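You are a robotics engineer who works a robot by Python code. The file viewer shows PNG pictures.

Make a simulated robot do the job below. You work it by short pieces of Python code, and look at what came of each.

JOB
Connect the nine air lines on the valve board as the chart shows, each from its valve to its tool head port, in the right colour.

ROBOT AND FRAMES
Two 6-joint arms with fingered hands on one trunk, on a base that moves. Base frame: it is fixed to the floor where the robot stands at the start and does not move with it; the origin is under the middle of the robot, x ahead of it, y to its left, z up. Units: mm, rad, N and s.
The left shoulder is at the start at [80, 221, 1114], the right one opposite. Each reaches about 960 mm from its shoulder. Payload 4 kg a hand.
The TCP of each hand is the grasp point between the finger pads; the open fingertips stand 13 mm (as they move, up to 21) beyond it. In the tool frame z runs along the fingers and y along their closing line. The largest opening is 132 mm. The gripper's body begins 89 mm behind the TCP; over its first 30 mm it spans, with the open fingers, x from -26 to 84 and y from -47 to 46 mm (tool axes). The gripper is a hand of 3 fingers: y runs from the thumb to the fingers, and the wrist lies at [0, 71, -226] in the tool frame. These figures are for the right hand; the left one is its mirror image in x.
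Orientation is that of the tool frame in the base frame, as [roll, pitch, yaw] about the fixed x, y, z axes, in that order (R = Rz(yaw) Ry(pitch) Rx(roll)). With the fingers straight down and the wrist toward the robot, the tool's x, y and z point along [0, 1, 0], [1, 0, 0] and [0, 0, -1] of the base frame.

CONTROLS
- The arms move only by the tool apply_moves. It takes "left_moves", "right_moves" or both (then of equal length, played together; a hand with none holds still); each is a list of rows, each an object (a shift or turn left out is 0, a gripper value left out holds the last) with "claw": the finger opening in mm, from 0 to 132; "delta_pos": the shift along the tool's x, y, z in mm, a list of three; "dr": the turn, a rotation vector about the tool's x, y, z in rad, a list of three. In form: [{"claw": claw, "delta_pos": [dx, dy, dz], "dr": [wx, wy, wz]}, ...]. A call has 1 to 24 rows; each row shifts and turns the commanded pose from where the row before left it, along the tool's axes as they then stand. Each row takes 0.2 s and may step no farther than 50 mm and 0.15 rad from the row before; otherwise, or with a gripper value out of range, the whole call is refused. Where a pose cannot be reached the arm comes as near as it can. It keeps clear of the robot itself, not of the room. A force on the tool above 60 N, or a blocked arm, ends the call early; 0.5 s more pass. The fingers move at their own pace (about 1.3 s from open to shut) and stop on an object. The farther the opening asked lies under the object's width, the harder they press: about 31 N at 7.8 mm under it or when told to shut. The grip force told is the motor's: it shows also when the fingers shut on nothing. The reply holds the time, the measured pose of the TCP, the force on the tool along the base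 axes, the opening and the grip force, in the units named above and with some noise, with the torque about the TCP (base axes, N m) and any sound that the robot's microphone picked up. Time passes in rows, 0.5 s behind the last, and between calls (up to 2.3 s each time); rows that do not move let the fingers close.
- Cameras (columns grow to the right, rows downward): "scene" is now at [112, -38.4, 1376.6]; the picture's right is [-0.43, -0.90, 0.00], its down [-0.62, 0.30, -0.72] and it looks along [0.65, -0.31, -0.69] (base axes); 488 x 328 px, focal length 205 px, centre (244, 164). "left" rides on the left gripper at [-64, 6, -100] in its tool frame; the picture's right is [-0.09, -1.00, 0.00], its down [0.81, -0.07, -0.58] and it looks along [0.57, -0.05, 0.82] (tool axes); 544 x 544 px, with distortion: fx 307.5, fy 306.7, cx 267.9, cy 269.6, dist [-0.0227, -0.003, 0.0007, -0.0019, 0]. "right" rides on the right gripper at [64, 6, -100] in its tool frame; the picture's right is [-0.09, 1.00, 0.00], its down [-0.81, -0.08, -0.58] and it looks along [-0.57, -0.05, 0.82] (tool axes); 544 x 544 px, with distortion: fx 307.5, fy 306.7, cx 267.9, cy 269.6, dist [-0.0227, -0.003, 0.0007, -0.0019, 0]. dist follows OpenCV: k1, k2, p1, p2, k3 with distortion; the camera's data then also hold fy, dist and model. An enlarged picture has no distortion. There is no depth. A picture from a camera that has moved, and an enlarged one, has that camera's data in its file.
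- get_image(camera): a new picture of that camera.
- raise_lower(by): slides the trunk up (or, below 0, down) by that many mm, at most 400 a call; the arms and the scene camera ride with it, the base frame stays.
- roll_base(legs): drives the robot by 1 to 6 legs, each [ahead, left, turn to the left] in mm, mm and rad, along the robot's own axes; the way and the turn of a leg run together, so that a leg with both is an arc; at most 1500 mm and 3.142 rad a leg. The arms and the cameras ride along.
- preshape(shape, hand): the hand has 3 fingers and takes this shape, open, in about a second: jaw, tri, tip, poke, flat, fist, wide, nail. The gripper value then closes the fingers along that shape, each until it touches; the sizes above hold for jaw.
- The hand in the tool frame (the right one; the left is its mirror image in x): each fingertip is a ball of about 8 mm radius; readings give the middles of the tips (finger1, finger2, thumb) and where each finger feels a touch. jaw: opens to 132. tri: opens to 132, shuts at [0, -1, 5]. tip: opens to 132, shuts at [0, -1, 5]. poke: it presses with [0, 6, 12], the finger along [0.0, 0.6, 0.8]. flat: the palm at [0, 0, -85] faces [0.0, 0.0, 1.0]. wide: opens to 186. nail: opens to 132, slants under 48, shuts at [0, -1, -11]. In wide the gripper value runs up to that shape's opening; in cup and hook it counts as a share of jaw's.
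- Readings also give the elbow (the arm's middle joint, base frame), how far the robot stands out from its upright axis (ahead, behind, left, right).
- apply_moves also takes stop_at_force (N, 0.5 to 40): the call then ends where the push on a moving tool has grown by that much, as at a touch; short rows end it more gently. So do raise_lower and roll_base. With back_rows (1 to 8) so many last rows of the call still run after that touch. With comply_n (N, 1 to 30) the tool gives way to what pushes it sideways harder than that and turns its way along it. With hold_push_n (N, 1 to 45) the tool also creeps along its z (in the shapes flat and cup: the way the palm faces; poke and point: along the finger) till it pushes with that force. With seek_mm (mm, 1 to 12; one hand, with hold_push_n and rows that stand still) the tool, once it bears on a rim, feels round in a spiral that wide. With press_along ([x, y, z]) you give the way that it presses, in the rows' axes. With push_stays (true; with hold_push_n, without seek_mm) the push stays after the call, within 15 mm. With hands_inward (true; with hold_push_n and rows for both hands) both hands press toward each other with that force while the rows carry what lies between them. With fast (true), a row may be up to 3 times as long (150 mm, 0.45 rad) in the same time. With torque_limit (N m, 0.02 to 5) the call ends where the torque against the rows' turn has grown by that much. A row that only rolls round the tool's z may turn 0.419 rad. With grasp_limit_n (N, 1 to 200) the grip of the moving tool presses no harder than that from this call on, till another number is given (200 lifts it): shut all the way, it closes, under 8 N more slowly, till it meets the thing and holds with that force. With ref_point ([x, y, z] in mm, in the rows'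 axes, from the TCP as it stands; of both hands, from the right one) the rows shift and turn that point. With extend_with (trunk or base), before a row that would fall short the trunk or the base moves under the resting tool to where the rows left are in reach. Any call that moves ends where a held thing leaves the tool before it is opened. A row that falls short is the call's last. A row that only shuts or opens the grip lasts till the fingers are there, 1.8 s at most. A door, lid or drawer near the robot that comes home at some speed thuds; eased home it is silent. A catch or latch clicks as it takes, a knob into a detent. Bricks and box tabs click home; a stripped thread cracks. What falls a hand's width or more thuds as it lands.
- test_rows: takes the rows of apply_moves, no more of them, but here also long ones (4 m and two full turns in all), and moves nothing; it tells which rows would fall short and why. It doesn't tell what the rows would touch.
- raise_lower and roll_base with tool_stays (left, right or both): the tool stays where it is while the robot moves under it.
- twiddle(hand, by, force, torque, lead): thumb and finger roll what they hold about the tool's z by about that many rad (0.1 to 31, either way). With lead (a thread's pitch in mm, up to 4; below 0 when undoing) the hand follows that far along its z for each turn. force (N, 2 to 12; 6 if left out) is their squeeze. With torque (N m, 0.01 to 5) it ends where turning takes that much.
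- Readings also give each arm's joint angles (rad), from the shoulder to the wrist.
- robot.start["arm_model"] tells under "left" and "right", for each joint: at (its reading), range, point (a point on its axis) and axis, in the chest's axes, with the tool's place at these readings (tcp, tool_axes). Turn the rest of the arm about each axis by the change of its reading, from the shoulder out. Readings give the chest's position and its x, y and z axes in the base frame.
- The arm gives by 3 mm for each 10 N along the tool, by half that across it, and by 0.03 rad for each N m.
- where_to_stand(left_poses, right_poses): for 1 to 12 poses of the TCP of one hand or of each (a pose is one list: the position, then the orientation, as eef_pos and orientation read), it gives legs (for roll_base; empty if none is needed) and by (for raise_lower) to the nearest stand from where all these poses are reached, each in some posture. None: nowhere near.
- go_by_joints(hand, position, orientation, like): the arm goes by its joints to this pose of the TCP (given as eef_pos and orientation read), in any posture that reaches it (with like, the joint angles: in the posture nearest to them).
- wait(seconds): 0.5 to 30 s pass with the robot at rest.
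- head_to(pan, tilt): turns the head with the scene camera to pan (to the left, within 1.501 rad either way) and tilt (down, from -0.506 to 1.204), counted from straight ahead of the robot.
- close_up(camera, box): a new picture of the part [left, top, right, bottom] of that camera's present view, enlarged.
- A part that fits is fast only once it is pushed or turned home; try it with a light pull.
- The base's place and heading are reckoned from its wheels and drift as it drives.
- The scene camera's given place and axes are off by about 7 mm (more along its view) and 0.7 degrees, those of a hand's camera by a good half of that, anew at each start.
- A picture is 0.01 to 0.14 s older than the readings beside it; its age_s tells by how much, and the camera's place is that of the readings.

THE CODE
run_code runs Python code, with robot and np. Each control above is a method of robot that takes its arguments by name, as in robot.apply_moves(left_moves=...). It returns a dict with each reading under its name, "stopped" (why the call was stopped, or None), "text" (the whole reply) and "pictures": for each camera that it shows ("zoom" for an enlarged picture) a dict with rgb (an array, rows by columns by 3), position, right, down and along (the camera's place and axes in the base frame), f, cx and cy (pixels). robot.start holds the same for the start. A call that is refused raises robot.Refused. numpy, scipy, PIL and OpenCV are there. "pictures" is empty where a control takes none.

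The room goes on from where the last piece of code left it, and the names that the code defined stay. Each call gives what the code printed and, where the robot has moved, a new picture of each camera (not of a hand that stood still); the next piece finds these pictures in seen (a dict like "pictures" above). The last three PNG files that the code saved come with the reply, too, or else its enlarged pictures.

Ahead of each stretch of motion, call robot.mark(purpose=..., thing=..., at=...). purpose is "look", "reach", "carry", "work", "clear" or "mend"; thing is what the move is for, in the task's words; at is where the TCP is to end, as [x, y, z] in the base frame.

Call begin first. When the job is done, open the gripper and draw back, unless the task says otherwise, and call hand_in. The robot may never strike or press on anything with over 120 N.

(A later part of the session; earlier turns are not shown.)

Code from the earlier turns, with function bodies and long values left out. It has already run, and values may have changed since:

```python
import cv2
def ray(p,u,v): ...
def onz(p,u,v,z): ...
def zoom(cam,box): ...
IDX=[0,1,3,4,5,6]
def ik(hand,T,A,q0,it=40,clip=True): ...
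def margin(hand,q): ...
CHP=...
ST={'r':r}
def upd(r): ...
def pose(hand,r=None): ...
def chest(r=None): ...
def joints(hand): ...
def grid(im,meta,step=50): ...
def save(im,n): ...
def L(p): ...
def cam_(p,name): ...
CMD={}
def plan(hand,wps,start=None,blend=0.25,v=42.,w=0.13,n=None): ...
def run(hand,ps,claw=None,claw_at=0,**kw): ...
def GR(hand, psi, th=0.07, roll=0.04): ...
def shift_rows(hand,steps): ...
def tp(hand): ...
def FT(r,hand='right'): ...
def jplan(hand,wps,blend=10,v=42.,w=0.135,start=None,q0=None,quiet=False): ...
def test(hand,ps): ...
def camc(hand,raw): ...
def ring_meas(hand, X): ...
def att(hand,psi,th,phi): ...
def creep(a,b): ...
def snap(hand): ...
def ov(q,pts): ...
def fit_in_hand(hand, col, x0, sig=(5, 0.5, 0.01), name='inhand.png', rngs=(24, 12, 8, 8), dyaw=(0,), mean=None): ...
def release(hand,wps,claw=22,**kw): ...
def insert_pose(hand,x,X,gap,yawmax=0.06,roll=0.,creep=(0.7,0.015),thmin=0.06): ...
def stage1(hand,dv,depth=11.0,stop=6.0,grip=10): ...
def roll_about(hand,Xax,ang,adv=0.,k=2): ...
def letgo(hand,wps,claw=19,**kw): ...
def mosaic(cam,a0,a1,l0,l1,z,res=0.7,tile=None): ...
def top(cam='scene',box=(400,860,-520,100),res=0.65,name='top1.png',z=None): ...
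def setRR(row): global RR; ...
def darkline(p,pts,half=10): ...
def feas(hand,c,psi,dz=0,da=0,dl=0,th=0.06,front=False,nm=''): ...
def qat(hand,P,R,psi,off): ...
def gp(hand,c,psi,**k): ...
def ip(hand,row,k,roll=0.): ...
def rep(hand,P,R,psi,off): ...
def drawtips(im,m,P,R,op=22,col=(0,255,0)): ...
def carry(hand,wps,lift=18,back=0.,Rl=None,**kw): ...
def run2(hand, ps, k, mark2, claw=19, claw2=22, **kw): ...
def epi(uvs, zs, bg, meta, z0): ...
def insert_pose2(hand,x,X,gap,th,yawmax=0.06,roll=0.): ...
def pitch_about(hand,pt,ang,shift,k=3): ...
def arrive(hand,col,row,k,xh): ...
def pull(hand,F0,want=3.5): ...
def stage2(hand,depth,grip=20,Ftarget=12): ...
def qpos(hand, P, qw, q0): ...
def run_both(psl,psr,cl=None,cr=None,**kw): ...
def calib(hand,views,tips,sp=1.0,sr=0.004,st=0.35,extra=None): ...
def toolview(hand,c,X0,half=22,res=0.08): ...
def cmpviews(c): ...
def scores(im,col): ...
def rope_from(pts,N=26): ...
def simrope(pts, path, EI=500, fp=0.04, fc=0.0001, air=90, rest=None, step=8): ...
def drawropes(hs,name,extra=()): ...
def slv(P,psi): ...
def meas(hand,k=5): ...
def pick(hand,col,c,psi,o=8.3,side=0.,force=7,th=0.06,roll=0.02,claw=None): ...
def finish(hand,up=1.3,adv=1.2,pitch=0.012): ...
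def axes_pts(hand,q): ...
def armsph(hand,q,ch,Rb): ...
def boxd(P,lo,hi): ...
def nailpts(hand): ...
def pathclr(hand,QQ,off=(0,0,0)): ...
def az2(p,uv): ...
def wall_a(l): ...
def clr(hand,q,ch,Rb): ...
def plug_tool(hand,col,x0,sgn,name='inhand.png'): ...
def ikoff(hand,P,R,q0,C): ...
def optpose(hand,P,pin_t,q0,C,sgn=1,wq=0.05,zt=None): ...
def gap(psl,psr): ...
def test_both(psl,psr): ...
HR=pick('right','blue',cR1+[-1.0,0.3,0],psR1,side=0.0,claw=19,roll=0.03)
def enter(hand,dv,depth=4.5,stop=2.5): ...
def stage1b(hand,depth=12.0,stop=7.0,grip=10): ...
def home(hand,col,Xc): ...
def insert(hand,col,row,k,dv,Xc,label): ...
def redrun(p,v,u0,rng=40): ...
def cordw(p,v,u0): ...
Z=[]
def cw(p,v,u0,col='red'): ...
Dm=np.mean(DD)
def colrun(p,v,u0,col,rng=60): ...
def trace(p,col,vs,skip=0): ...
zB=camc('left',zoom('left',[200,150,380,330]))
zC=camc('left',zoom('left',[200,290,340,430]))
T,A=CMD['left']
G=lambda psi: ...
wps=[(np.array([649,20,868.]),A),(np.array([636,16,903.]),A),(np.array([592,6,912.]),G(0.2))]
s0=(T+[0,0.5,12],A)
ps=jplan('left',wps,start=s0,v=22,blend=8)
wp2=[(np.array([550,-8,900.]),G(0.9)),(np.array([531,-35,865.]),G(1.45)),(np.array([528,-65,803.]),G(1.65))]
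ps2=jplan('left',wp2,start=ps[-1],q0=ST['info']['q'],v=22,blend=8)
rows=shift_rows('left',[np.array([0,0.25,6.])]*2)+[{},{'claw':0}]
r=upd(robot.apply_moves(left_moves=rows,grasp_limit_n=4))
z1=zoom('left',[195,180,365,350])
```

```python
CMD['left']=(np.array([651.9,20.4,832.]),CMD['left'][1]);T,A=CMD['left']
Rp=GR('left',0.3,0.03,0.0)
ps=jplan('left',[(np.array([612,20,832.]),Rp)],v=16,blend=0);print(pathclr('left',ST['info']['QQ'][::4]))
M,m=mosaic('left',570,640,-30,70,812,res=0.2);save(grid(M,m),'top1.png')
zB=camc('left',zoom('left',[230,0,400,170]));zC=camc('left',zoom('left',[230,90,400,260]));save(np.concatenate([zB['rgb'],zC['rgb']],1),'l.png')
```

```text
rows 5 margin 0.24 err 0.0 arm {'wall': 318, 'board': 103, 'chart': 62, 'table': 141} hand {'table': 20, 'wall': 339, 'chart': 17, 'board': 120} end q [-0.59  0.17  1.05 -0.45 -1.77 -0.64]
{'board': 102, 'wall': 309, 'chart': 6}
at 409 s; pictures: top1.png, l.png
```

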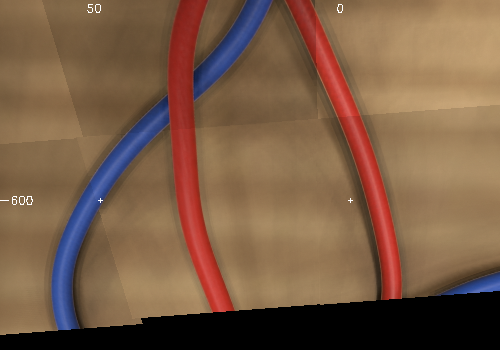

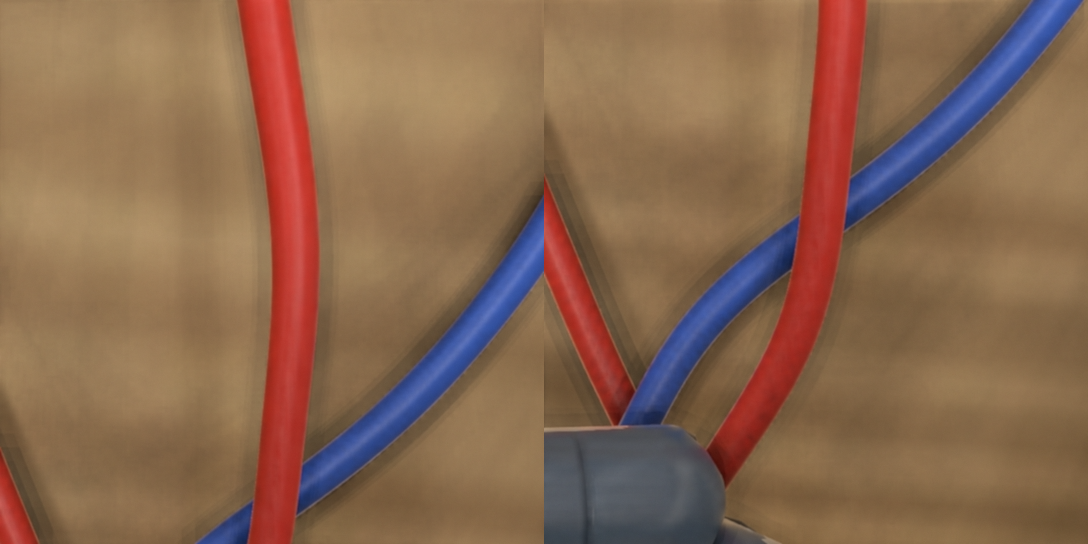

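```python
trace(zB,'red',[(30,266),(120,281),(220,294),(320,294),(420,283)]);trace(zB,'blue',[(300,482),(350,448),(400,400)])
trace(zC,'red',[(100,290),(150,285),(290,267),(350,245),(410,212)]);trace(zC,'blue',[(100,425),(290,195),(340,145),(390,112)]);
ch,Rb=chest()
for P,psi,phi in [((612,31,822),0.1,0),((612,31,822),0.1,-0.2),((612,31,822),0.1,0.2),((612,31,822),0.1,0.3),((612,31,822),-0.1,0.2),((622,32,822),0.,0.2)]:
    q,e,ch,Rb=qat('left',P,att('left',psi,0.03,phi),psi,np.zeros(3));print(P,psi,phi,round(margin('left',q),2),{k:round(v) for k,v in clr('left',q,ch,Rb).items()})
print(CHP.min(0),CHP.max(0),len(CHP))
```

```text
red 30 [579.6  26.  812.5] [-73.   -4.5  17. ]
red 120 [585.7  28.  815.1] [-66.8  -6.6  14.6]
red 220 [592.9  30.  818.2] [-59.6  -8.7  11.8]
red 320 [600.4  30.9 821.5] [-52.   -9.8   8.8]
red 420 [608.9  31.4 822.4] [-43.4 -10.4   8.1]
blue 300 [598.9  55.2 805.2] [-54.4 -34.1  24.9]
blue 350 [603.7  51.6 807.1] [-49.5 -30.5  23.2]
blue 400 [608.6  46.9 809.7] [-44.5 -25.9  20.8]
red 100 [606.2  31.4 821.8] [-46.2 -10.3   8.7]
red 150 [610.4  31.5 822.9] [-42.  -10.4   7.6]
red 290 [623.3  31.4 825.3] [-28.9 -10.6   5.7]
red 350 [630.2  30.4 825. ] [-22.1  -9.6   6.3]
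red 410 [636.8  27.5 826.5] [-15.4  -6.9   5. ]
blue 100 [607.3  47.9 809.7] [-45.7 -26.9  20.8]
blue 290 [627.3  24.8 816.3] [-25.2  -4.   14.8]
blue 340 [633.4  20.2 816.9] [-19.    0.4  14.5]
blue 390 [638.9  17.  818.9] [-13.4   3.6  12.6]
(612, 31, 822) 0.1 0 0.34 {'board': 132, 'wall': 340, 'chart': 10}
(612, 31, 822) 0.1 -0.2 0.47 {'board': 141, 'wall': 345, 'chart': -2}
(612, 31, 822) 0.1 0.2 0.25 {'board': 120, 'wall': 336, 'chart': 10}
(612, 31, 822) 0.1 0.3 0.24 {'board': 114, 'wall': 334, 'chart': 12}
(612, 31, 822) -0.1 0.2 0.32 {'board': 142, 'wall': 358, 'chart': 16}
(622, 32, 822) 0.0 0.2 0.3 {'board': 122, 'wall': 338, 'chart': 20}
[464.  84. 815.] [ 700.  530. 1061.] 480
at 409 s; pictures: none, as the robot has not moved
```

```python
Rp=att('left',-0.02,0.05,0.10)
ps=plan('left',[(np.array([621,30.3,834.]),Rp),(np.array([619.5,30.8,828.]),Rp),(np.array([619.5,30.8,820.]),Rp)],v=13,blend=0.06)
ch,Rb=chest();q=joints('left');QQ=[]
for P_,R_ in ps: q=ik('left',Rb.T@(P_-ch),Rb.T@R_,q,clip=False)[0];QQ.append(q)
print(len(ps),pathclr('left',QQ))
if test('left',ps):
    r=run('left',ps,claw=13);print(r['stopped'],FT(r,'left')[0],pose('left')[0],r.get('left_touch'),r['left_fingertips'])
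    T,A=CMD['left'];zB=camc('left',zoom('left',[200,180,350,330]));save(zB['rgb'],'l.png')
```

```text
6 {'board': 102, 'wall': 309, 'chart': 18}
every row is in reach
None [ 0.041  0.22  -0.3  ] [619.139  31.31  819.9  ] None [[-12.3, 13.9, -11.9], [12.3, 14.3, -11.2], [-0.3, -14.4, -12.4]]
at 411 s; pictures: scene, left, l.png
```

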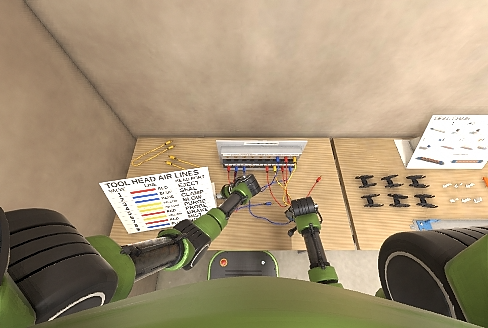

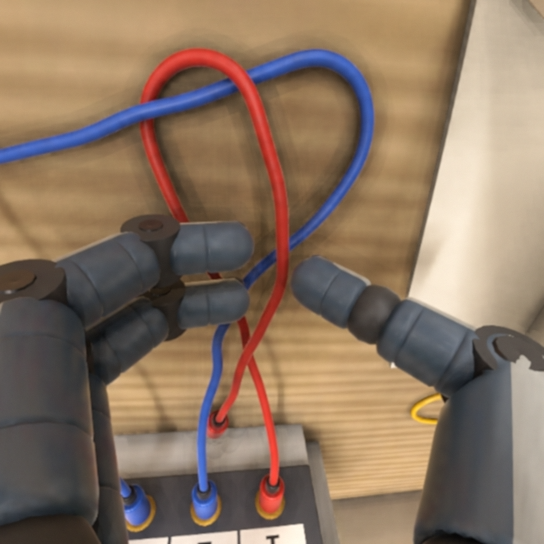

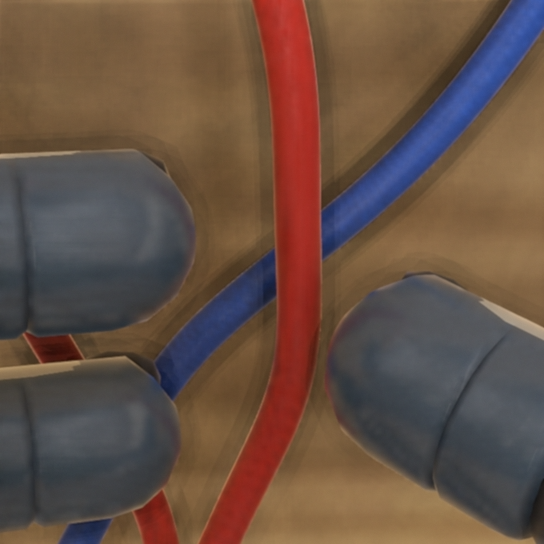

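```python
trace(zB,'red',[(90,290),(160,296),(300,298),(360,294),(420,277),(480,250)]);trace(zB,'blue',[(120,445),(180,390),(325,218)]);
```

```text
red 90 [599.9  32.6 814.6] [-19.9  -0.9   4.6]
red 160 [607.5  33.8 814.3] [-12.3  -2.2   5.4]
red 300 [623.   35.4 816.3] [ 3.2 -4.2  4.3]
red 360 [631.6  35.8 815.9] [11.7 -4.8  5.2]
red 420 [638.8  34.4 817.8] [19.1 -3.7  3.6]
red 480 [648.7  31.9 817.5] [29.  -1.5  4.1]
blue 120 [607.4  50.8 805.8] [-13.3 -18.3  15.5]
blue 180 [614.6  45.6 806. ] [ -6.  -13.2  15.1]
blue 325 [633.   27.6 807.9] [13.   4.1 12.4]
at 411 s; pictures: none, as the robot has not moved
```

```python
z1=camc('left',zoom('left',[115,100,205,190]));z2=camc('left',zoom('left',[235,200,325,290]));z3=camc('left',zoom('left',[300,90,390,180]))
save(np.concatenate([z1['rgb'],z2['rgb']],1),'l.png')
for p,v,u in((z1,300,230),(z1,400,260),(z2,100,275),(z2,250,285),(z2,400,285)):
    f=p['rgb'][v-3:v+4].astype(float).mean(0);s=(f[:,0]-f[:,1])/(f.sum(1)+10)
    print(v,np.round(s[u-60:u+60:3],2).tolist())
```

```text
300 [0.08, 0.09, 0.08, 0.08, 0.17, 0.32, 0.44, 0.49, 0.48, 0.47, 0.46, 0.45, 0.43, 0.41, 0.36, 0.32, 0.3, 0.33, 0.37, 0.41, 0.43, 0.44, 0.47, 0.47, 0.48, 0.48, 0.48, 0.48, 0.47, 0.46, 0.44, 0.43, 0.31, 0.16, 0.11, 0.1, 0.1, 0.11, 0.11, 0.11]
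400 [0.08, 0.08, 0.08, 0.08, 0.08, 0.08, 0.17, 0.31, 0.44, 0.48, 0.48, 0.47, 0.47, 0.46, 0.44, 0.4, 0.36, 0.33, 0.32, 0.36, 0.4, 0.4, 0.41, 0.43, 0.46, 0.48, 0.48, 0.48, 0.49, 0.49, 0.48, 0.47, 0.45, 0.4, 0.23, 0.14, 0.09, 0.09, 0.09, 0.1]
100 [0.09, 0.09, 0.09, 0.09, 0.09, 0.09, 0.09, 0.09, 0.1, 0.21, 0.34, 0.42, 0.45, 0.46, 0.46, 0.45, 0.45, 0.45, 0.44, 0.44, 0.43, 0.42, 0.41, 0.42, 0.45, 0.45, 0.45, 0.46, 0.47, 0.46, 0.46, 0.46, 0.45, 0.44, 0.4, 0.26, 0.12, 0.09, 0.09, 0.1]
250 [0.11, 0.1, 0.1, 0.1, 0.1, 0.1, 0.11, 0.18, 0.29, 0.38, 0.42, 0.42, 0.44, 0.45, 0.46, 0.45, 0.45, 0.45, 0.44, 0.46, 0.46, 0.45, 0.44, 0.44, 0.47, 0.48, 0.47, 0.46, 0.45, 0.45, 0.43, 0.36, 0.26, 0.05, -0.07, -0.07, -0.06, -0.06, -0.05, -0.05]
400 [0.11, 0.11, 0.11, 0.1, 0.1, 0.1, 0.1, 0.11, 0.15, 0.25, 0.36, 0.42, 0.44, 0.46, 0.47, 0.48, 0.48, 0.47, 0.46, 0.45, 0.45, 0.45, 0.44, 0.44, 0.45, 0.47, 0.49, 0.47, 0.46, 0.44, 0.41, 0.36, 0.28, 0.15, 0.1, 0.1, 0.1, 0.1, 0.1, 0.1]
at 411 s; pictures: l.png
```

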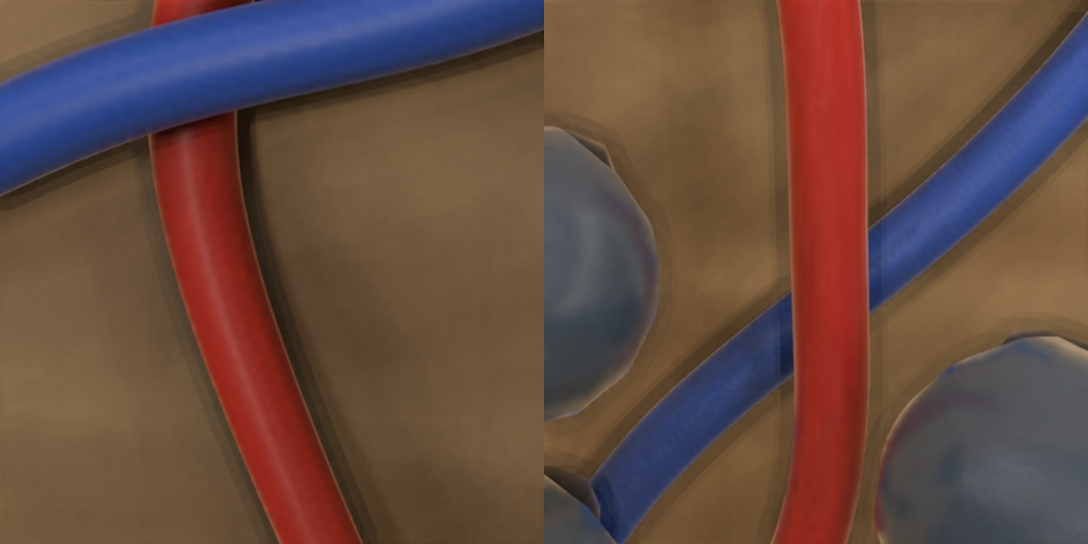

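```python
def colrun(p,v,u0,col,rng=60):
    f=p['rgb'][v-3:v+4].astype(float).mean(0);s=((f[:,0]-f[:,1]) if col=='red' else (f[:,2]-f[:,0]))/(f.sum(1)+10)
    i=int(u0);thr=0.26 if col=='red' else 0.05
    l=i
    while l>0 and s[l]>thr:l-=1
    r_=i
    while r_<len(s)-1 and s[r_]>thr:r_+=1
    return l+(thr-s[l])/(s[l+1]-s[l]),r_-(thr-s[r_])/(s[r_-1]-s[r_])
DD=[]
for v,u in[(200,215),(300,240),(400,275),(480,305)]:
    uc,w=cw(z1,v,u);X=onz(z1,uc,v,800.2);DD.append(w*np.linalg.norm(X-z1['position']));print(X.round(1),round(DD[-1],2))
for v,u in[(200,270),(300,295),(400,325),(500,355)]:
    uc,w=cw(Z[0],v,u);X=onz(Z[0],uc,v,800.2);print('old',X.round(1),round(w*np.linalg.norm(X-Z[0]['position']),2))
Dm=np.mean(DD)
trace(z2,'red',[(40,275),(100,280),(170,283),(380,287),(450,285)]);trace(z2,'blue',[(150,440),(200,390),(400,160)])
print('before');trace(zC,'red',[(100,290),(150,285),(290,267),(350,245)]);
```

```text
[582.7 -10.3 800.2] 4.22
[587.9  -9.8 800.2] 4.28
[593.5  -8.7 800.2] 4.3
[598.3  -7.5 800.2] 4.3
old [601.9 -39.2 800.2] 4.2
old [607.1 -36.4 800.2] 4.25
old [612.4 -33.1 800.2] 4.26
old [618.1 -29.4 800.2] 4.28
red 40 [600.   32.6 815.9] [-19.7  -1.    3.3]
red 100 [603.2  33.  816.8] [-16.5  -1.5   2.6]
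red 170 [607.7  33.5 816.8] [-12.   -2.2   2.9]
red 380 [621.8  35.  818.1] [ 2.1 -4.   2.4]
red 450 [627.7  35.4 817.7] [ 7.9 -4.6  3.2]
blue 150 [613.4  47.8 804.3] [ -7.3 -15.2  16.9]
blue 200 [616.6  44.4 805.4] [ -3.9 -12.   15.7]
blue 400 [631.2  29.  807.9] [11.1  2.8 12.4]
before
red 100 [606.2  31.4 821.9] [-13.2  -0.5  -2.5]
red 150 [610.3  31.4 823.5] [-9.1 -0.7 -3.9]
red 290 [622.8  31.2 826.7] [ 3.7 -1.1 -6.4]
red 350 [629.2  30.  827.2] [10.1 -0.1 -6.7]
at 411 s; pictures: none, as the robot has not moved
```

```python
T,A=CMD['left'];sh=A@np.array([0,-2.4,6.3])
rows=shift_rows('left',[sh/2,sh/2])+[{}]
r=upd(robot.apply_moves(left_moves=rows));CMD['left']=(T+sh,A);T,A=CMD['left']
z2=camc('left',zoom('left',[230,210,320,300]))
f=z2['rgb'][100].astype(float);s=(f[:,0]-f[:,1])/(f.sum(1)+10);u0=int(np.mean(np.where(s>0.35)[0]))
Xr=trace(z2,'red',[(100,u0),(200,u0),(330,u0)]);zt=np.mean([(A.T@(x-T))[2] for x in Xr]);print(zt)
if -7<zt<-1.8:
    r=upd(robot.apply_moves(left_moves=[{'claw':0},{}],grasp_limit_n=3))
    print(r['stopped'],r['left_grip_width'],r['left_gripper_force'],r['left_fingertips'],FT(r,'left')[0])
z3=camc('left',zoom('left',[200,190,350,340]));save(np.concatenate([z2['rgb'],z3['rgb']],1),'l.png')
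```

```text
red 100 [606.1  35.6 813. ] [-13.9  -1.5   0.4]
red 200 [612.6  36.5 813.2] [-7.4 -2.4  0.6]
red 330 [620.2  37.2 815.7] [ 0.3 -3.5 -1.3]
-0.0930830921559953
at 412 s; pictures: scene, left, l.png
```

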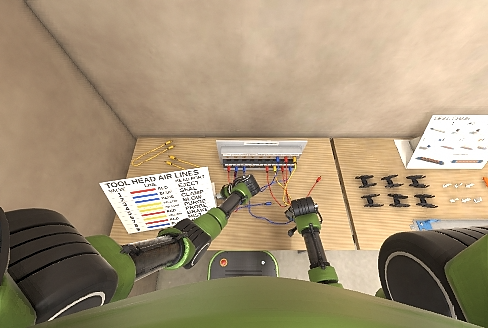

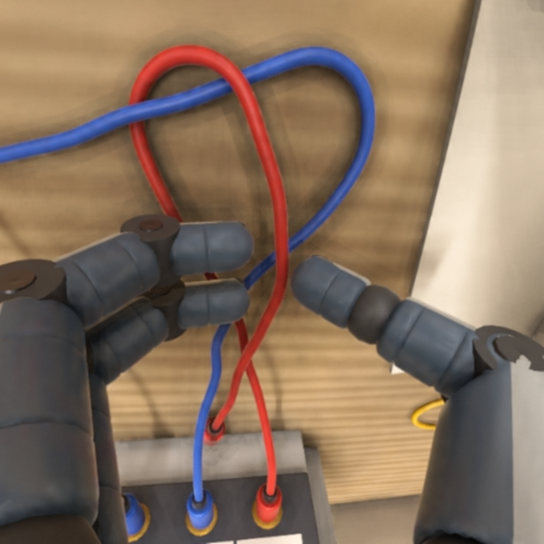

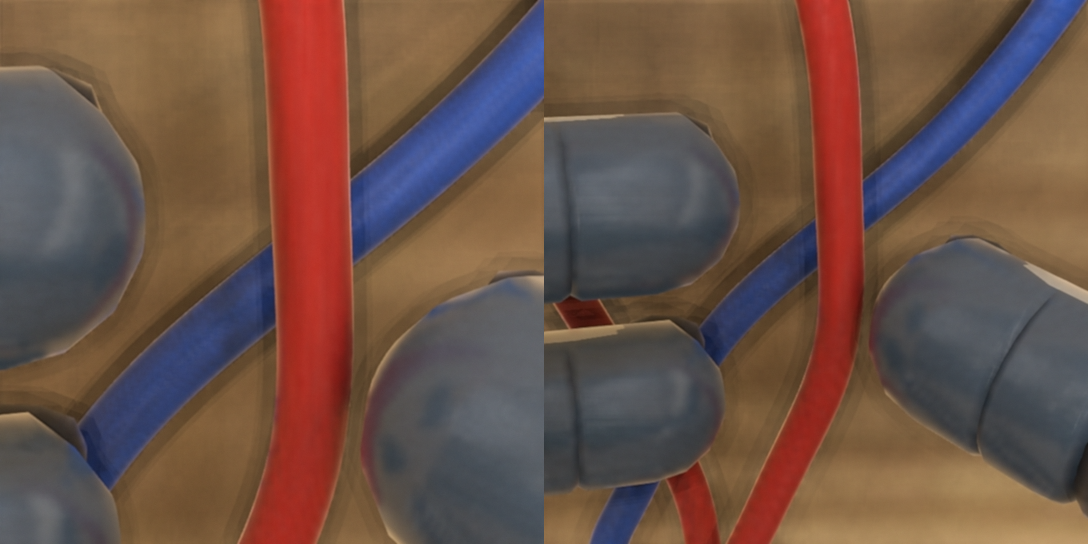

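```python
T,A=CMD['left'];sh=A@np.array([0,-2.0,3.8])
rows=shift_rows('left',[sh])+[{},{'claw':0},{}]
r=upd(robot.apply_moves(left_moves=rows,grasp_limit_n=3));CMD['left']=(T+sh,A);T,A=CMD['left']
print(r['stopped'],r['left_grip_width'],r['left_gripper_force'],r['left_fingertips'],FT(r,'left')[0],pose('left')[0],T)
z3=camc('left',zoom('left',[200,190,350,340]));save(z3['rgb'],'l.png')
```

```text
None 0.0 2.8 [[-12.0, 6.0, -9.5], [12.4, 6.4, -10.3], [0.4, -10.8, -11.1]] [-0.168 -0.141  0.24 ] [621.301  35.772 809.9  ] [620.112  36.174 810.402]
at 414 s; pictures: scene, left, l.png
```

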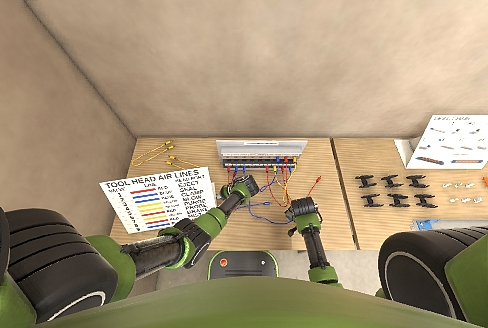

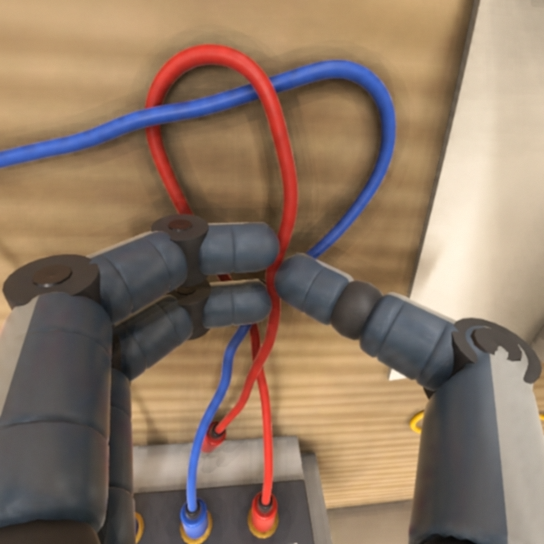

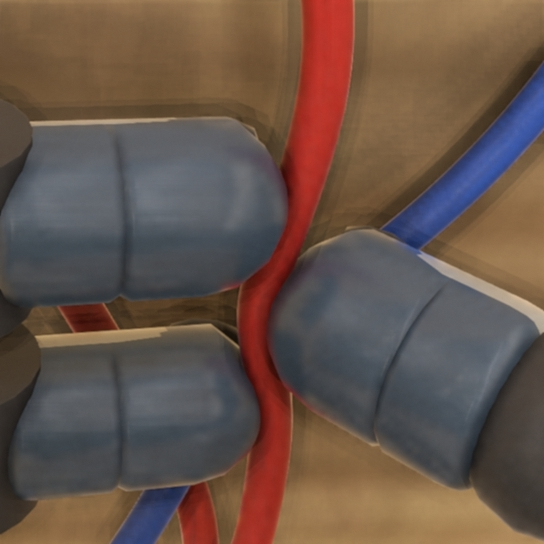

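```python
T,A=CMD['left']
ps=plan('left',[(T+[-3,-4,14],A),(np.array([598,22,832.]),att('left',0.08,0.05,0.05))],v=9,blend=0.1)
r=run('left',ps,stop_at_force=2.5)
print(r['stopped'],r['left_grip_width'],r['left_gripper_force'],r['left_fingertips'],FT(r,'left')[0],pose('left')[0])
```

```text
None 0.0 3.1 [[-12.0, 6.0, -9.5], [12.4, 6.4, -10.3], [0.4, -10.8, -11.1]] [ 0.082 -0.289 -0.2  ] [597.932  22.162 832.9  ]
at 416 s; pictures: scene, right, left
```

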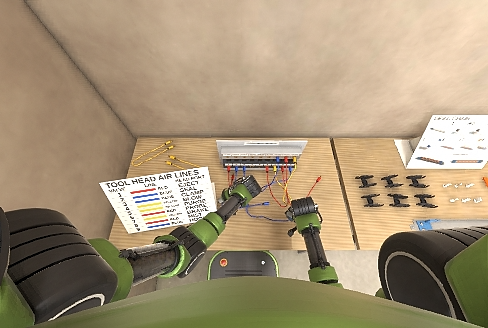

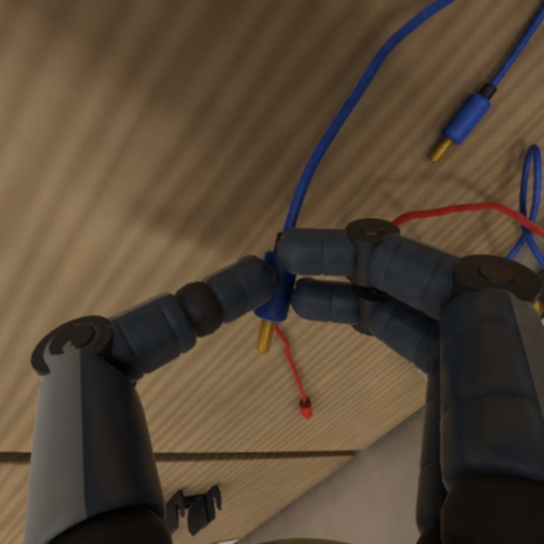

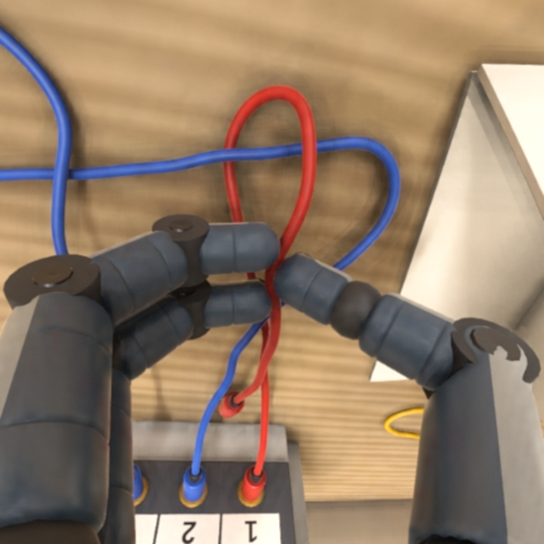

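```python
print('\n'.join(l for l in r['text'].split('\n') if l.startswith('right')))
z=zoom('right',[215,205,345,365]);save(z['rgb'],'r.png')
hand='right'
try: xr=fit_in_hand('right','blue',HR[0]+[0,0,2,-0.1,0.1],sig=(4,4,0.3),dyaw=(0,-0.1,0.1))
except Exception as e: print(e)
hand='left'
```

```text
right_eef_pos: [421.1, -394.3, 867.6]
right_orientation: [2.838, 0.1, 2.051]
right_wrist_force: [-0.2, 0.0, -0.4]
right_ft_torque: [0.02, 0.02, -0.02]
right_grip_width: 4.2
right_gripper_force: 6.6
right_shape: nail
right_fingertips: [[12.6, 8.0, -12.4], [-12.2, 12.0, -10.8], [0.1, -10.1, -12.3]]
right_touch: [-, [-7.4, 5.9, -2.2], [-5.5, -6.9, -3.0]]
right_joint angles: [-0.077, -0.412, 0.0, 1.777, -0.321, -1.618, -0.634]
right_elbow: [89.2, -308.8, 1211.2]
in hand [-8.4 -0.9 -4.5] yaw -14.2 el -3.8 tip [-35.5  -7.7  -6.4] inl 76 of 144 1.82
at 416 s; pictures: r.png, inhand.png
```

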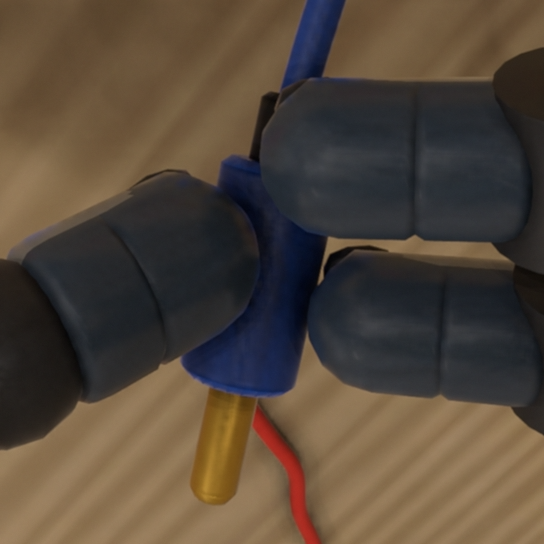

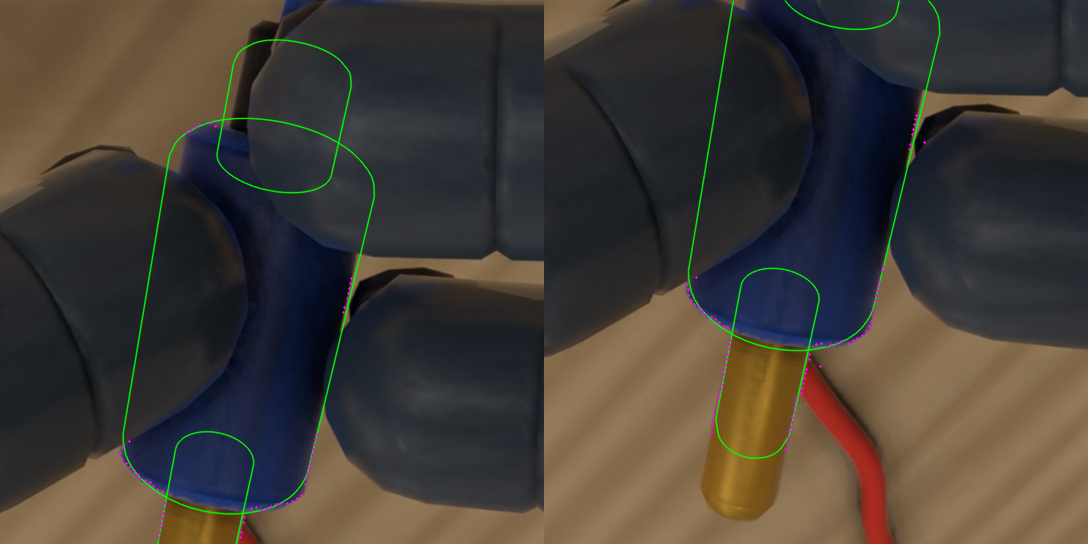

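```python
robot.mark(purpose='mend',thing='red line of valve 1; blue plug slipping in the right hand',at=L([563,12,826]))
Tr,Ar=CMD['right'];Rr=att('right',np.radians(-45),0.05,0.08)
psr=jplan('right',[(Tr+[-3,0,-30],att('right',np.radians(-45),0.05,0.2)),(np.array([Tr[0]-4,Tr[1],804.]),Rr)],v=13,blend=4)
psl=jplan('left',[(np.array([563,11,827.]),att('left',0.33,0.05,-0.03))],v=7,blend=0)
print(pathclr('left',ST['info']['QQ'][::4]),gap(psl,psr))
if test_both(psl,psr):
    r=run_both(psl,psr)
    print(r['stopped'],'L',r['left_gripper_force'],r['left_fingertips'],FT(r,'left')[0],'R',r['right_grip_width'],r.get('right_touch'),FT(r,'right')[0],pose('right')[0])
```

```text
rows 7 margin 0.32 err 0.0 arm {'wall': 433, 'board': 218, 'chart': 302, 'table': 123} hand {'table': -9, 'wall': 453, 'chart': 294, 'board': 234} end q [-0.17 -0.23  1.42 -0.38 -1.69 -0.54]
rows 7 margin 0.2 err 0.1 arm {'wall': 371, 'board': 156, 'chart': 80, 'table': 137} hand {'table': 15, 'wall': 388, 'chart': 13, 'board': 169} end q [-0.68  0.06  1.19 -0.38 -1.8  -0.53]
{'board': 151, 'wall': 358, 'chart': 0} 41
every row is in reach
left fingertips at the last pose, as now bent (base frame): [[532.0, -150.0, 837.0], [556.0, -149.0, 838.0], [544.0, -133.0, 838.0]]
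right fingertips at the last pose, as now bent (base frame): [[417.0, -379.0, 817.0], [432.0, -398.0, 817.0], [407.0, -398.0, 816.0]]
left err [0.6 1.  0.3] 0.002
right err [ 1.1 -0.3  1.5] 0.005
None L 3.0 [[-12.0, 6.0, -9.5], [12.4, 6.4, -10.3], [-0.3, -9.2, -11.0]] [0.619 0.384 0.6  ] R 3.8 [None, [-6.8, 5.6, -3.6], [-4.7, -5.6, -3.5]] [ 0.439 -0.811  1.3  ] [ 508.097 -264.118  805.5  ]
at 418 s; pictures: scene, right, left
```

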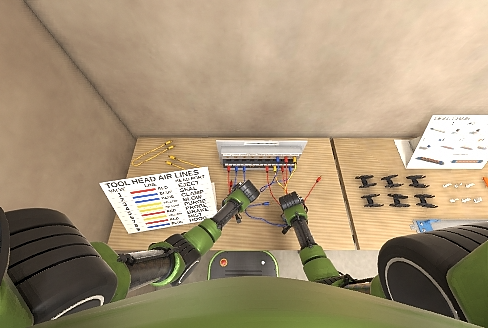

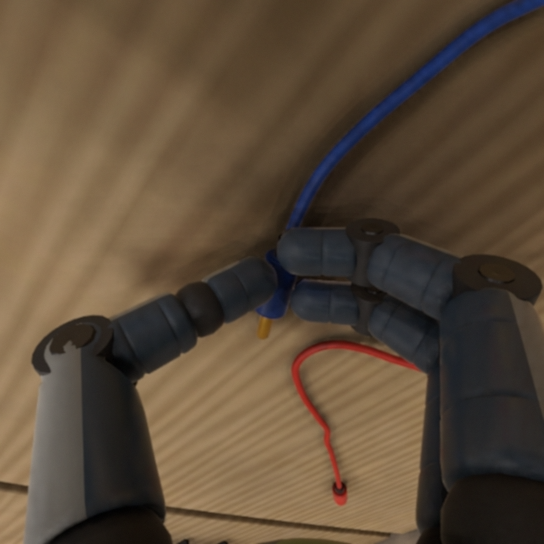

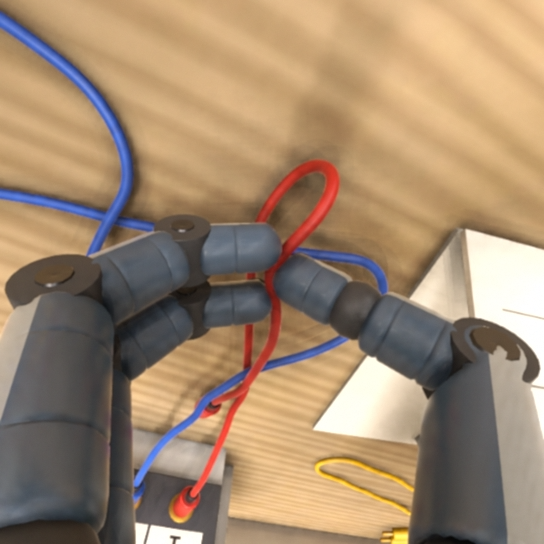

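```python
r=upd(robot.apply_moves(right_moves=[{'claw':20},{}]))
print(r['right_grip_width'],FT(r,'left')[0])
z1=camc('left',zoom('left',[160,320,310,470]));z2=camc('left',zoom('left',[220,130,400,310]))
save(np.concatenate([z1['rgb'],z2['rgb']],1),'l.png')
top('scene',(480,820,-140,160),0.4,'top1.png',z=806)
```

```text
20.3 [0.26  0.219 0.17 ]
at 419 s; pictures: scene, right, l.png, top1.png
```

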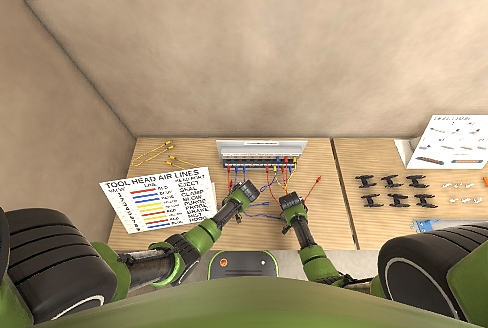

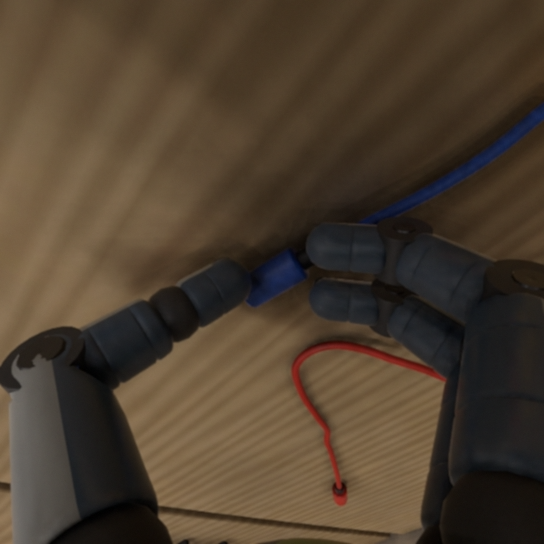

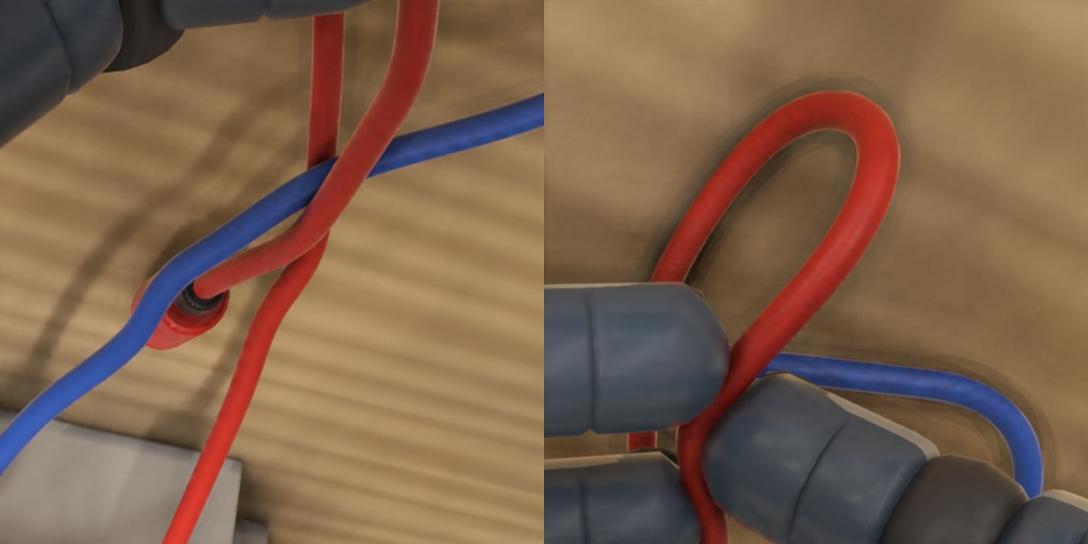

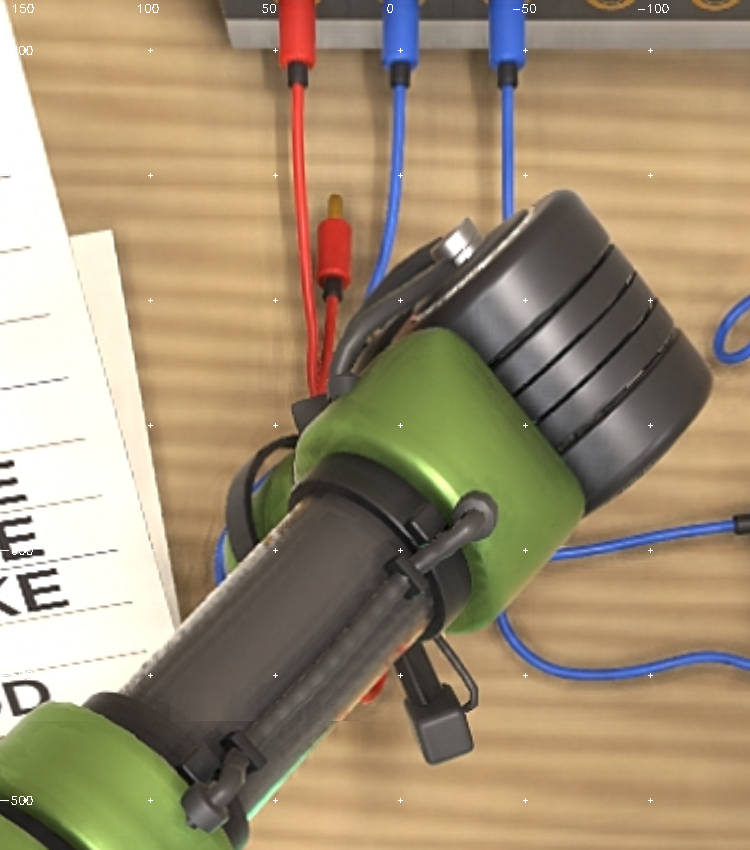

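```python
hand='left'
T,A=CMD['left'];ch,Rb=chest()
for P,psi,th,phi in [((570,5,860),0.15,0.3,0),((570,5,885),0.0,0.55,0),((548,2,892),-0.2,0.55,0),((530,0,890),-0.7,0.5,0),((530,0,890),-0.7,0.5,-0.3),((518,-5,870),-1.3,0.35,0),((518,-5,870),-1.3,0.35,-0.3),((512,-10,805),-1.66,0.1,0),((512,-10,805),-1.66,0.1,-0.3),((512,-10,805),-1.66,0.1,0.3)]:
    q,e,ch,Rb=qat('left',P,att('left',psi,th,phi),psi,np.zeros(3));print(P,psi,th,phi,q[IDX].round(2),round(margin('left',q),2),round(e,4),{k:round(v) for k,v in clr('left',q,ch,Rb).items()})
for P,psi in [((499,-156,798),-1.66),((499,-156,832),-1.66),((480,-150,832),-1.9),((520,-150,832),-1.4)]:
    q,e,ch,Rb=qat('right',P,GR('right',psi,0.05,-0.01),psi,np.zeros(3));print('R',P,psi,q[IDX].round(2),round(margin('right',q),2),round(e,4))
print('cur',{k:round(v) for k,v in clr('left',joints('left'),ch,Rb).items()})
```

```text
(570, 5, 860) 0.15 0.3 0 [-0.83 -0.05  1.37 -0.59 -1.8  -0.47] 0.21 0.0 {'board': 201, 'wall': 357, 'chart': 38}
(570, 5, 885) 0.0 0.55 0 [-0.97 -0.17  1.5  -0.78 -1.71 -0.36] 0.29 0.0 {'board': 209, 'wall': 332, 'chart': 49}
(548, 2, 892) -0.2 0.55 0 [-1.03 -0.27  1.61 -0.82 -1.62 -0.46] 0.39 0.0 {'board': 235, 'wall': 299, 'chart': 59}
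(530, 0, 890) -0.7 0.5 0 [-0.95 -0.42  1.73 -0.87 -1.2  -0.85] 0.73 0.0 {'board': 227, 'wall': 257, 'chart': 50}
(530, 0, 890) -0.7 0.5 -0.3 [-0.64 -0.45  1.78 -0.5  -0.96 -1.17] 0.71 0.0 {'board': 221, 'wall': 277, 'chart': 32}
(518, -5, 870) -1.3 0.35 0 [-0.73 -0.43  1.72 -0.64 -0.72 -1.65] 0.72 0.0 {'board': 207, 'wall': 272, 'chart': 58}
(518, -5, 870) -1.3 0.35 -0.3 [-0.49 -0.34  1.69 -0.11 -0.86 -2.16] 0.81 0.0 {'board': 196, 'wall': 311, 'chart': 49}
(512, -10, 805) -1.66 0.1 0 [-0.79 -0.29  1.45 -0.63 -0.64 -1.99] 0.86 0.0 {'board': 206, 'wall': 302, 'chart': 42}
(512, -10, 805) -1.66 0.1 -0.3 [-0.63 -0.17  1.38 -0.18 -0.84 -2.46] 0.55 0.0 {'board': 194, 'wall': 339, 'chart': 21}
(512, -10, 805) -1.66 0.1 0.3 [-1.01 -0.35  1.39 -1.3  -0.7  -1.28] 0.8 0.0 {'board': 223, 'wall': 275, 'chart': 63}
R (499, -156, 798) -1.66 [-0.37 -0.07  1.23  0.26 -1.82  0.45] 0.18 0.0
R (499, -156, 832) -1.66 [-0.37 -0.12  1.39  0.27 -1.93  0.48] 0.08 0.0
R (480, -150, 832) -1.9 [-0.35 -0.18  1.45  0.41 -1.85  0.7 ] 0.15 0.0
R (520, -150, 832) -1.4 [-0.42 -0.05  1.32  0.13 -1.97  0.27] 0.04 0.0
cur {'board': 170, 'wall': 357, 'chart': 24}
at 419 s; pictures: none, as the robot has not moved
```

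```python
robot.mark(purpose='mend',thing='red plug of valve 1, lifted out by its cord',at=L([556,4,865]))
ps=jplan('left',[(np.array([570,7,848.]),att('left',0.28,0.4,-0.02)),(np.array([558,3,866.]),att('left',0.2,0.8,0.0))],v=16,w=0.1,blend=5)
pc=pathclr('left',ST['info']['QQ'][::4]);print(pc,gap(ps,[CMD['right']]))
if pc['chart']>15 and ST['info']['margin']>0.08 and test('left',ps):
    r=run('left',ps);print(r['stopped'],r['left_gripper_force'],r['left_fingertips'],FT(r,'left')[0])
    z=zoom('scene',[205,155,295,215]);save(z['rgb'],'s.png')
```

```text
rows 10 margin 0.19 err 0.1 arm {'wall': 377, 'board': 177, 'chart': 90, 'table': 129} hand {'table': 17, 'wall': 412, 'chart': 33, 'board': 193} end q [-1.13 -0.08  1.24 -0.78 -1.82  0.14]
{'board': 169, 'wall': 357, 'chart': 24} 26
every row is in reach
None 3.4 [[-12.0, 6.0, -9.5], [12.4, 6.4, -10.3], [-0.3, -9.2, -11.0]] [-0.137  0.481 -0.1  ]
at 422 s; pictures: scene, left, s.png
```

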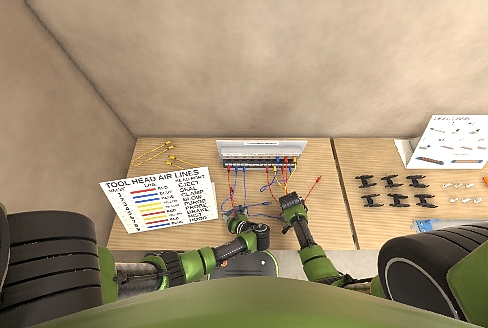

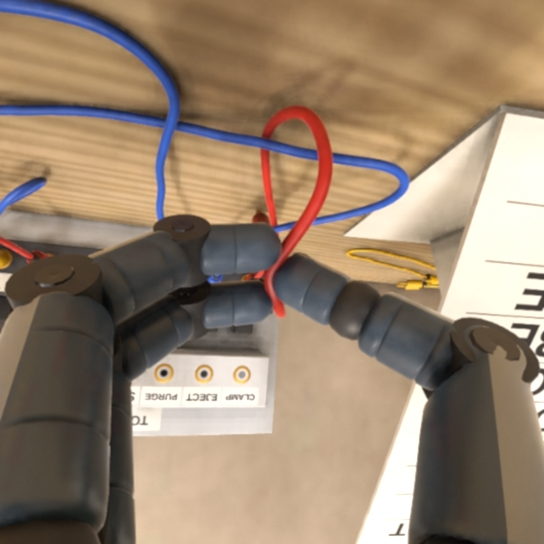

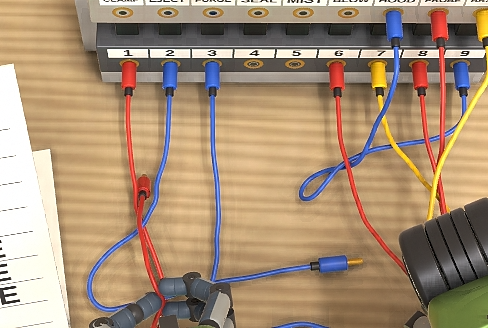

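```python
zs=cam_(zoom('scene',[219,182,249,202]),'scene');zl=camc('left',zoom('left',[225,175,315,265]))
save(cv2.resize(zs['rgb'],None,fx=2,fy=2,interpolation=cv2.INTER_CUBIC),'s.png');save(zl['rgb'],'l.png');print(zl['position'],zs['position'])
```

```text
[453.545 -25.844 886.146] [ 303.636  -42.276 1808.   ]
at 422 s; pictures: s.png, l.png
```

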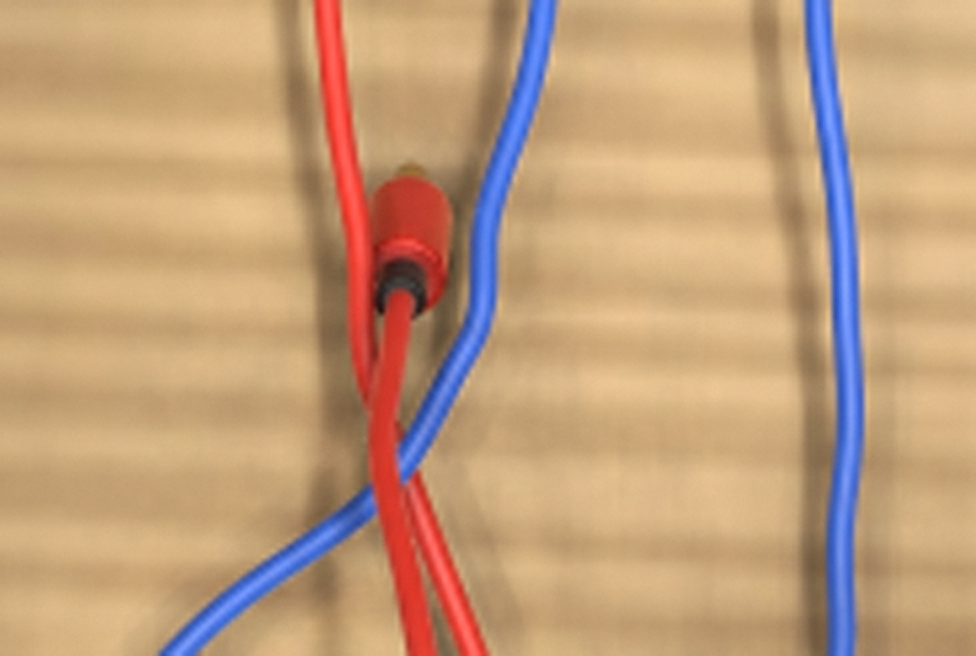

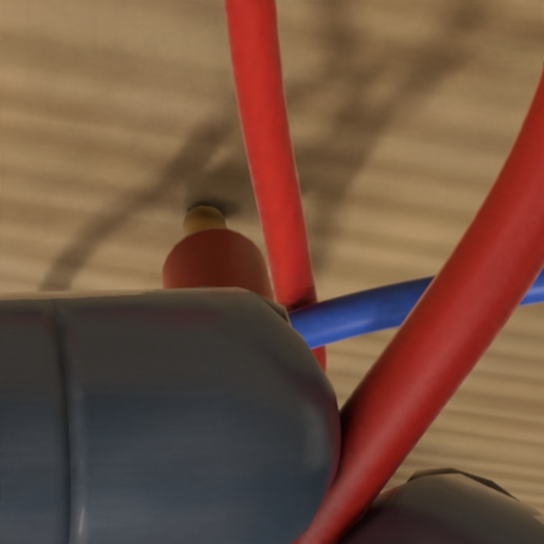

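```python
ps=jplan('left',[(np.array([572,3,900.]),att('left',0.12,0.8,0.0)),(np.array([574,2,916.]),att('left',-0.02,0.8,0.0))],v=14,w=0.1,blend=4)
pc=pathclr('left',ST['info']['QQ'][::4]);g=gap(ps,[CMD['right']]);print(pc,g);m1=ST['info']['margin']
wp2=[(np.array([560,-6,914.]),att('left',-0.55,0.78,0.0)),(np.array([540,-22,902.]),att('left',-1.15,0.7,0.0)),(np.array([527,-34,868.]),att('left',-1.66,0.55,0.0)),(np.array([513,-10,805.]),att('left',-1.66,0.1,0.0))]
ps2=jplan('left',wp2,start=ps[-1],q0=ST['info']['q'],v=18,w=0.12,blend=6);print(pathclr('left',ST['info']['QQ'][::4]),gap(ps+ps2,[CMD['right']]))
if pc['chart']>15 and m1>0.08 and g>15 and test('left',ps):
    r=run('left',ps);print(r['stopped'],r['left_gripper_force'],r['left_fingertips'],FT(r,'left')[0])
    z=zoom('scene',[205,155,295,215]);save(cv2.resize(z['rgb'],None,fx=2,fy=2,interpolation=cv2.INTER_CUBIC),'s.png')
```

```text
rows 6 margin 0.19 err 0.1 arm {'wall': 330, 'board': 297, 'chart': 175, 'table': 123} hand {'table': 52, 'wall': 416, 'chart': 54, 'board': 197} end q [-1.09 -0.22  1.54 -0.93 -1.73 -0.14]
{'board': 210, 'wall': 313, 'chart': 59} 47
rows 20 margin 0.19 err 0.1 arm {'wall': 267, 'board': 238, 'chart': 91, 'table': 117} hand {'table': -7, 'wall': 419, 'chart': 35, 'board': 199} end q [-0.79 -0.29  1.45 -0.63 -0.64 -2.  ]
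{'board': 188, 'wall': 250, 'chart': 34} 47
every row is in reach
None 2.8 [[-12.0, 6.0, -9.5], [12.4, 6.4, -10.3], [-0.3, -9.2, -11.0]] [-0.041 -0.22  -0.4  ]
at 424 s; pictures: scene, left, s.png
```

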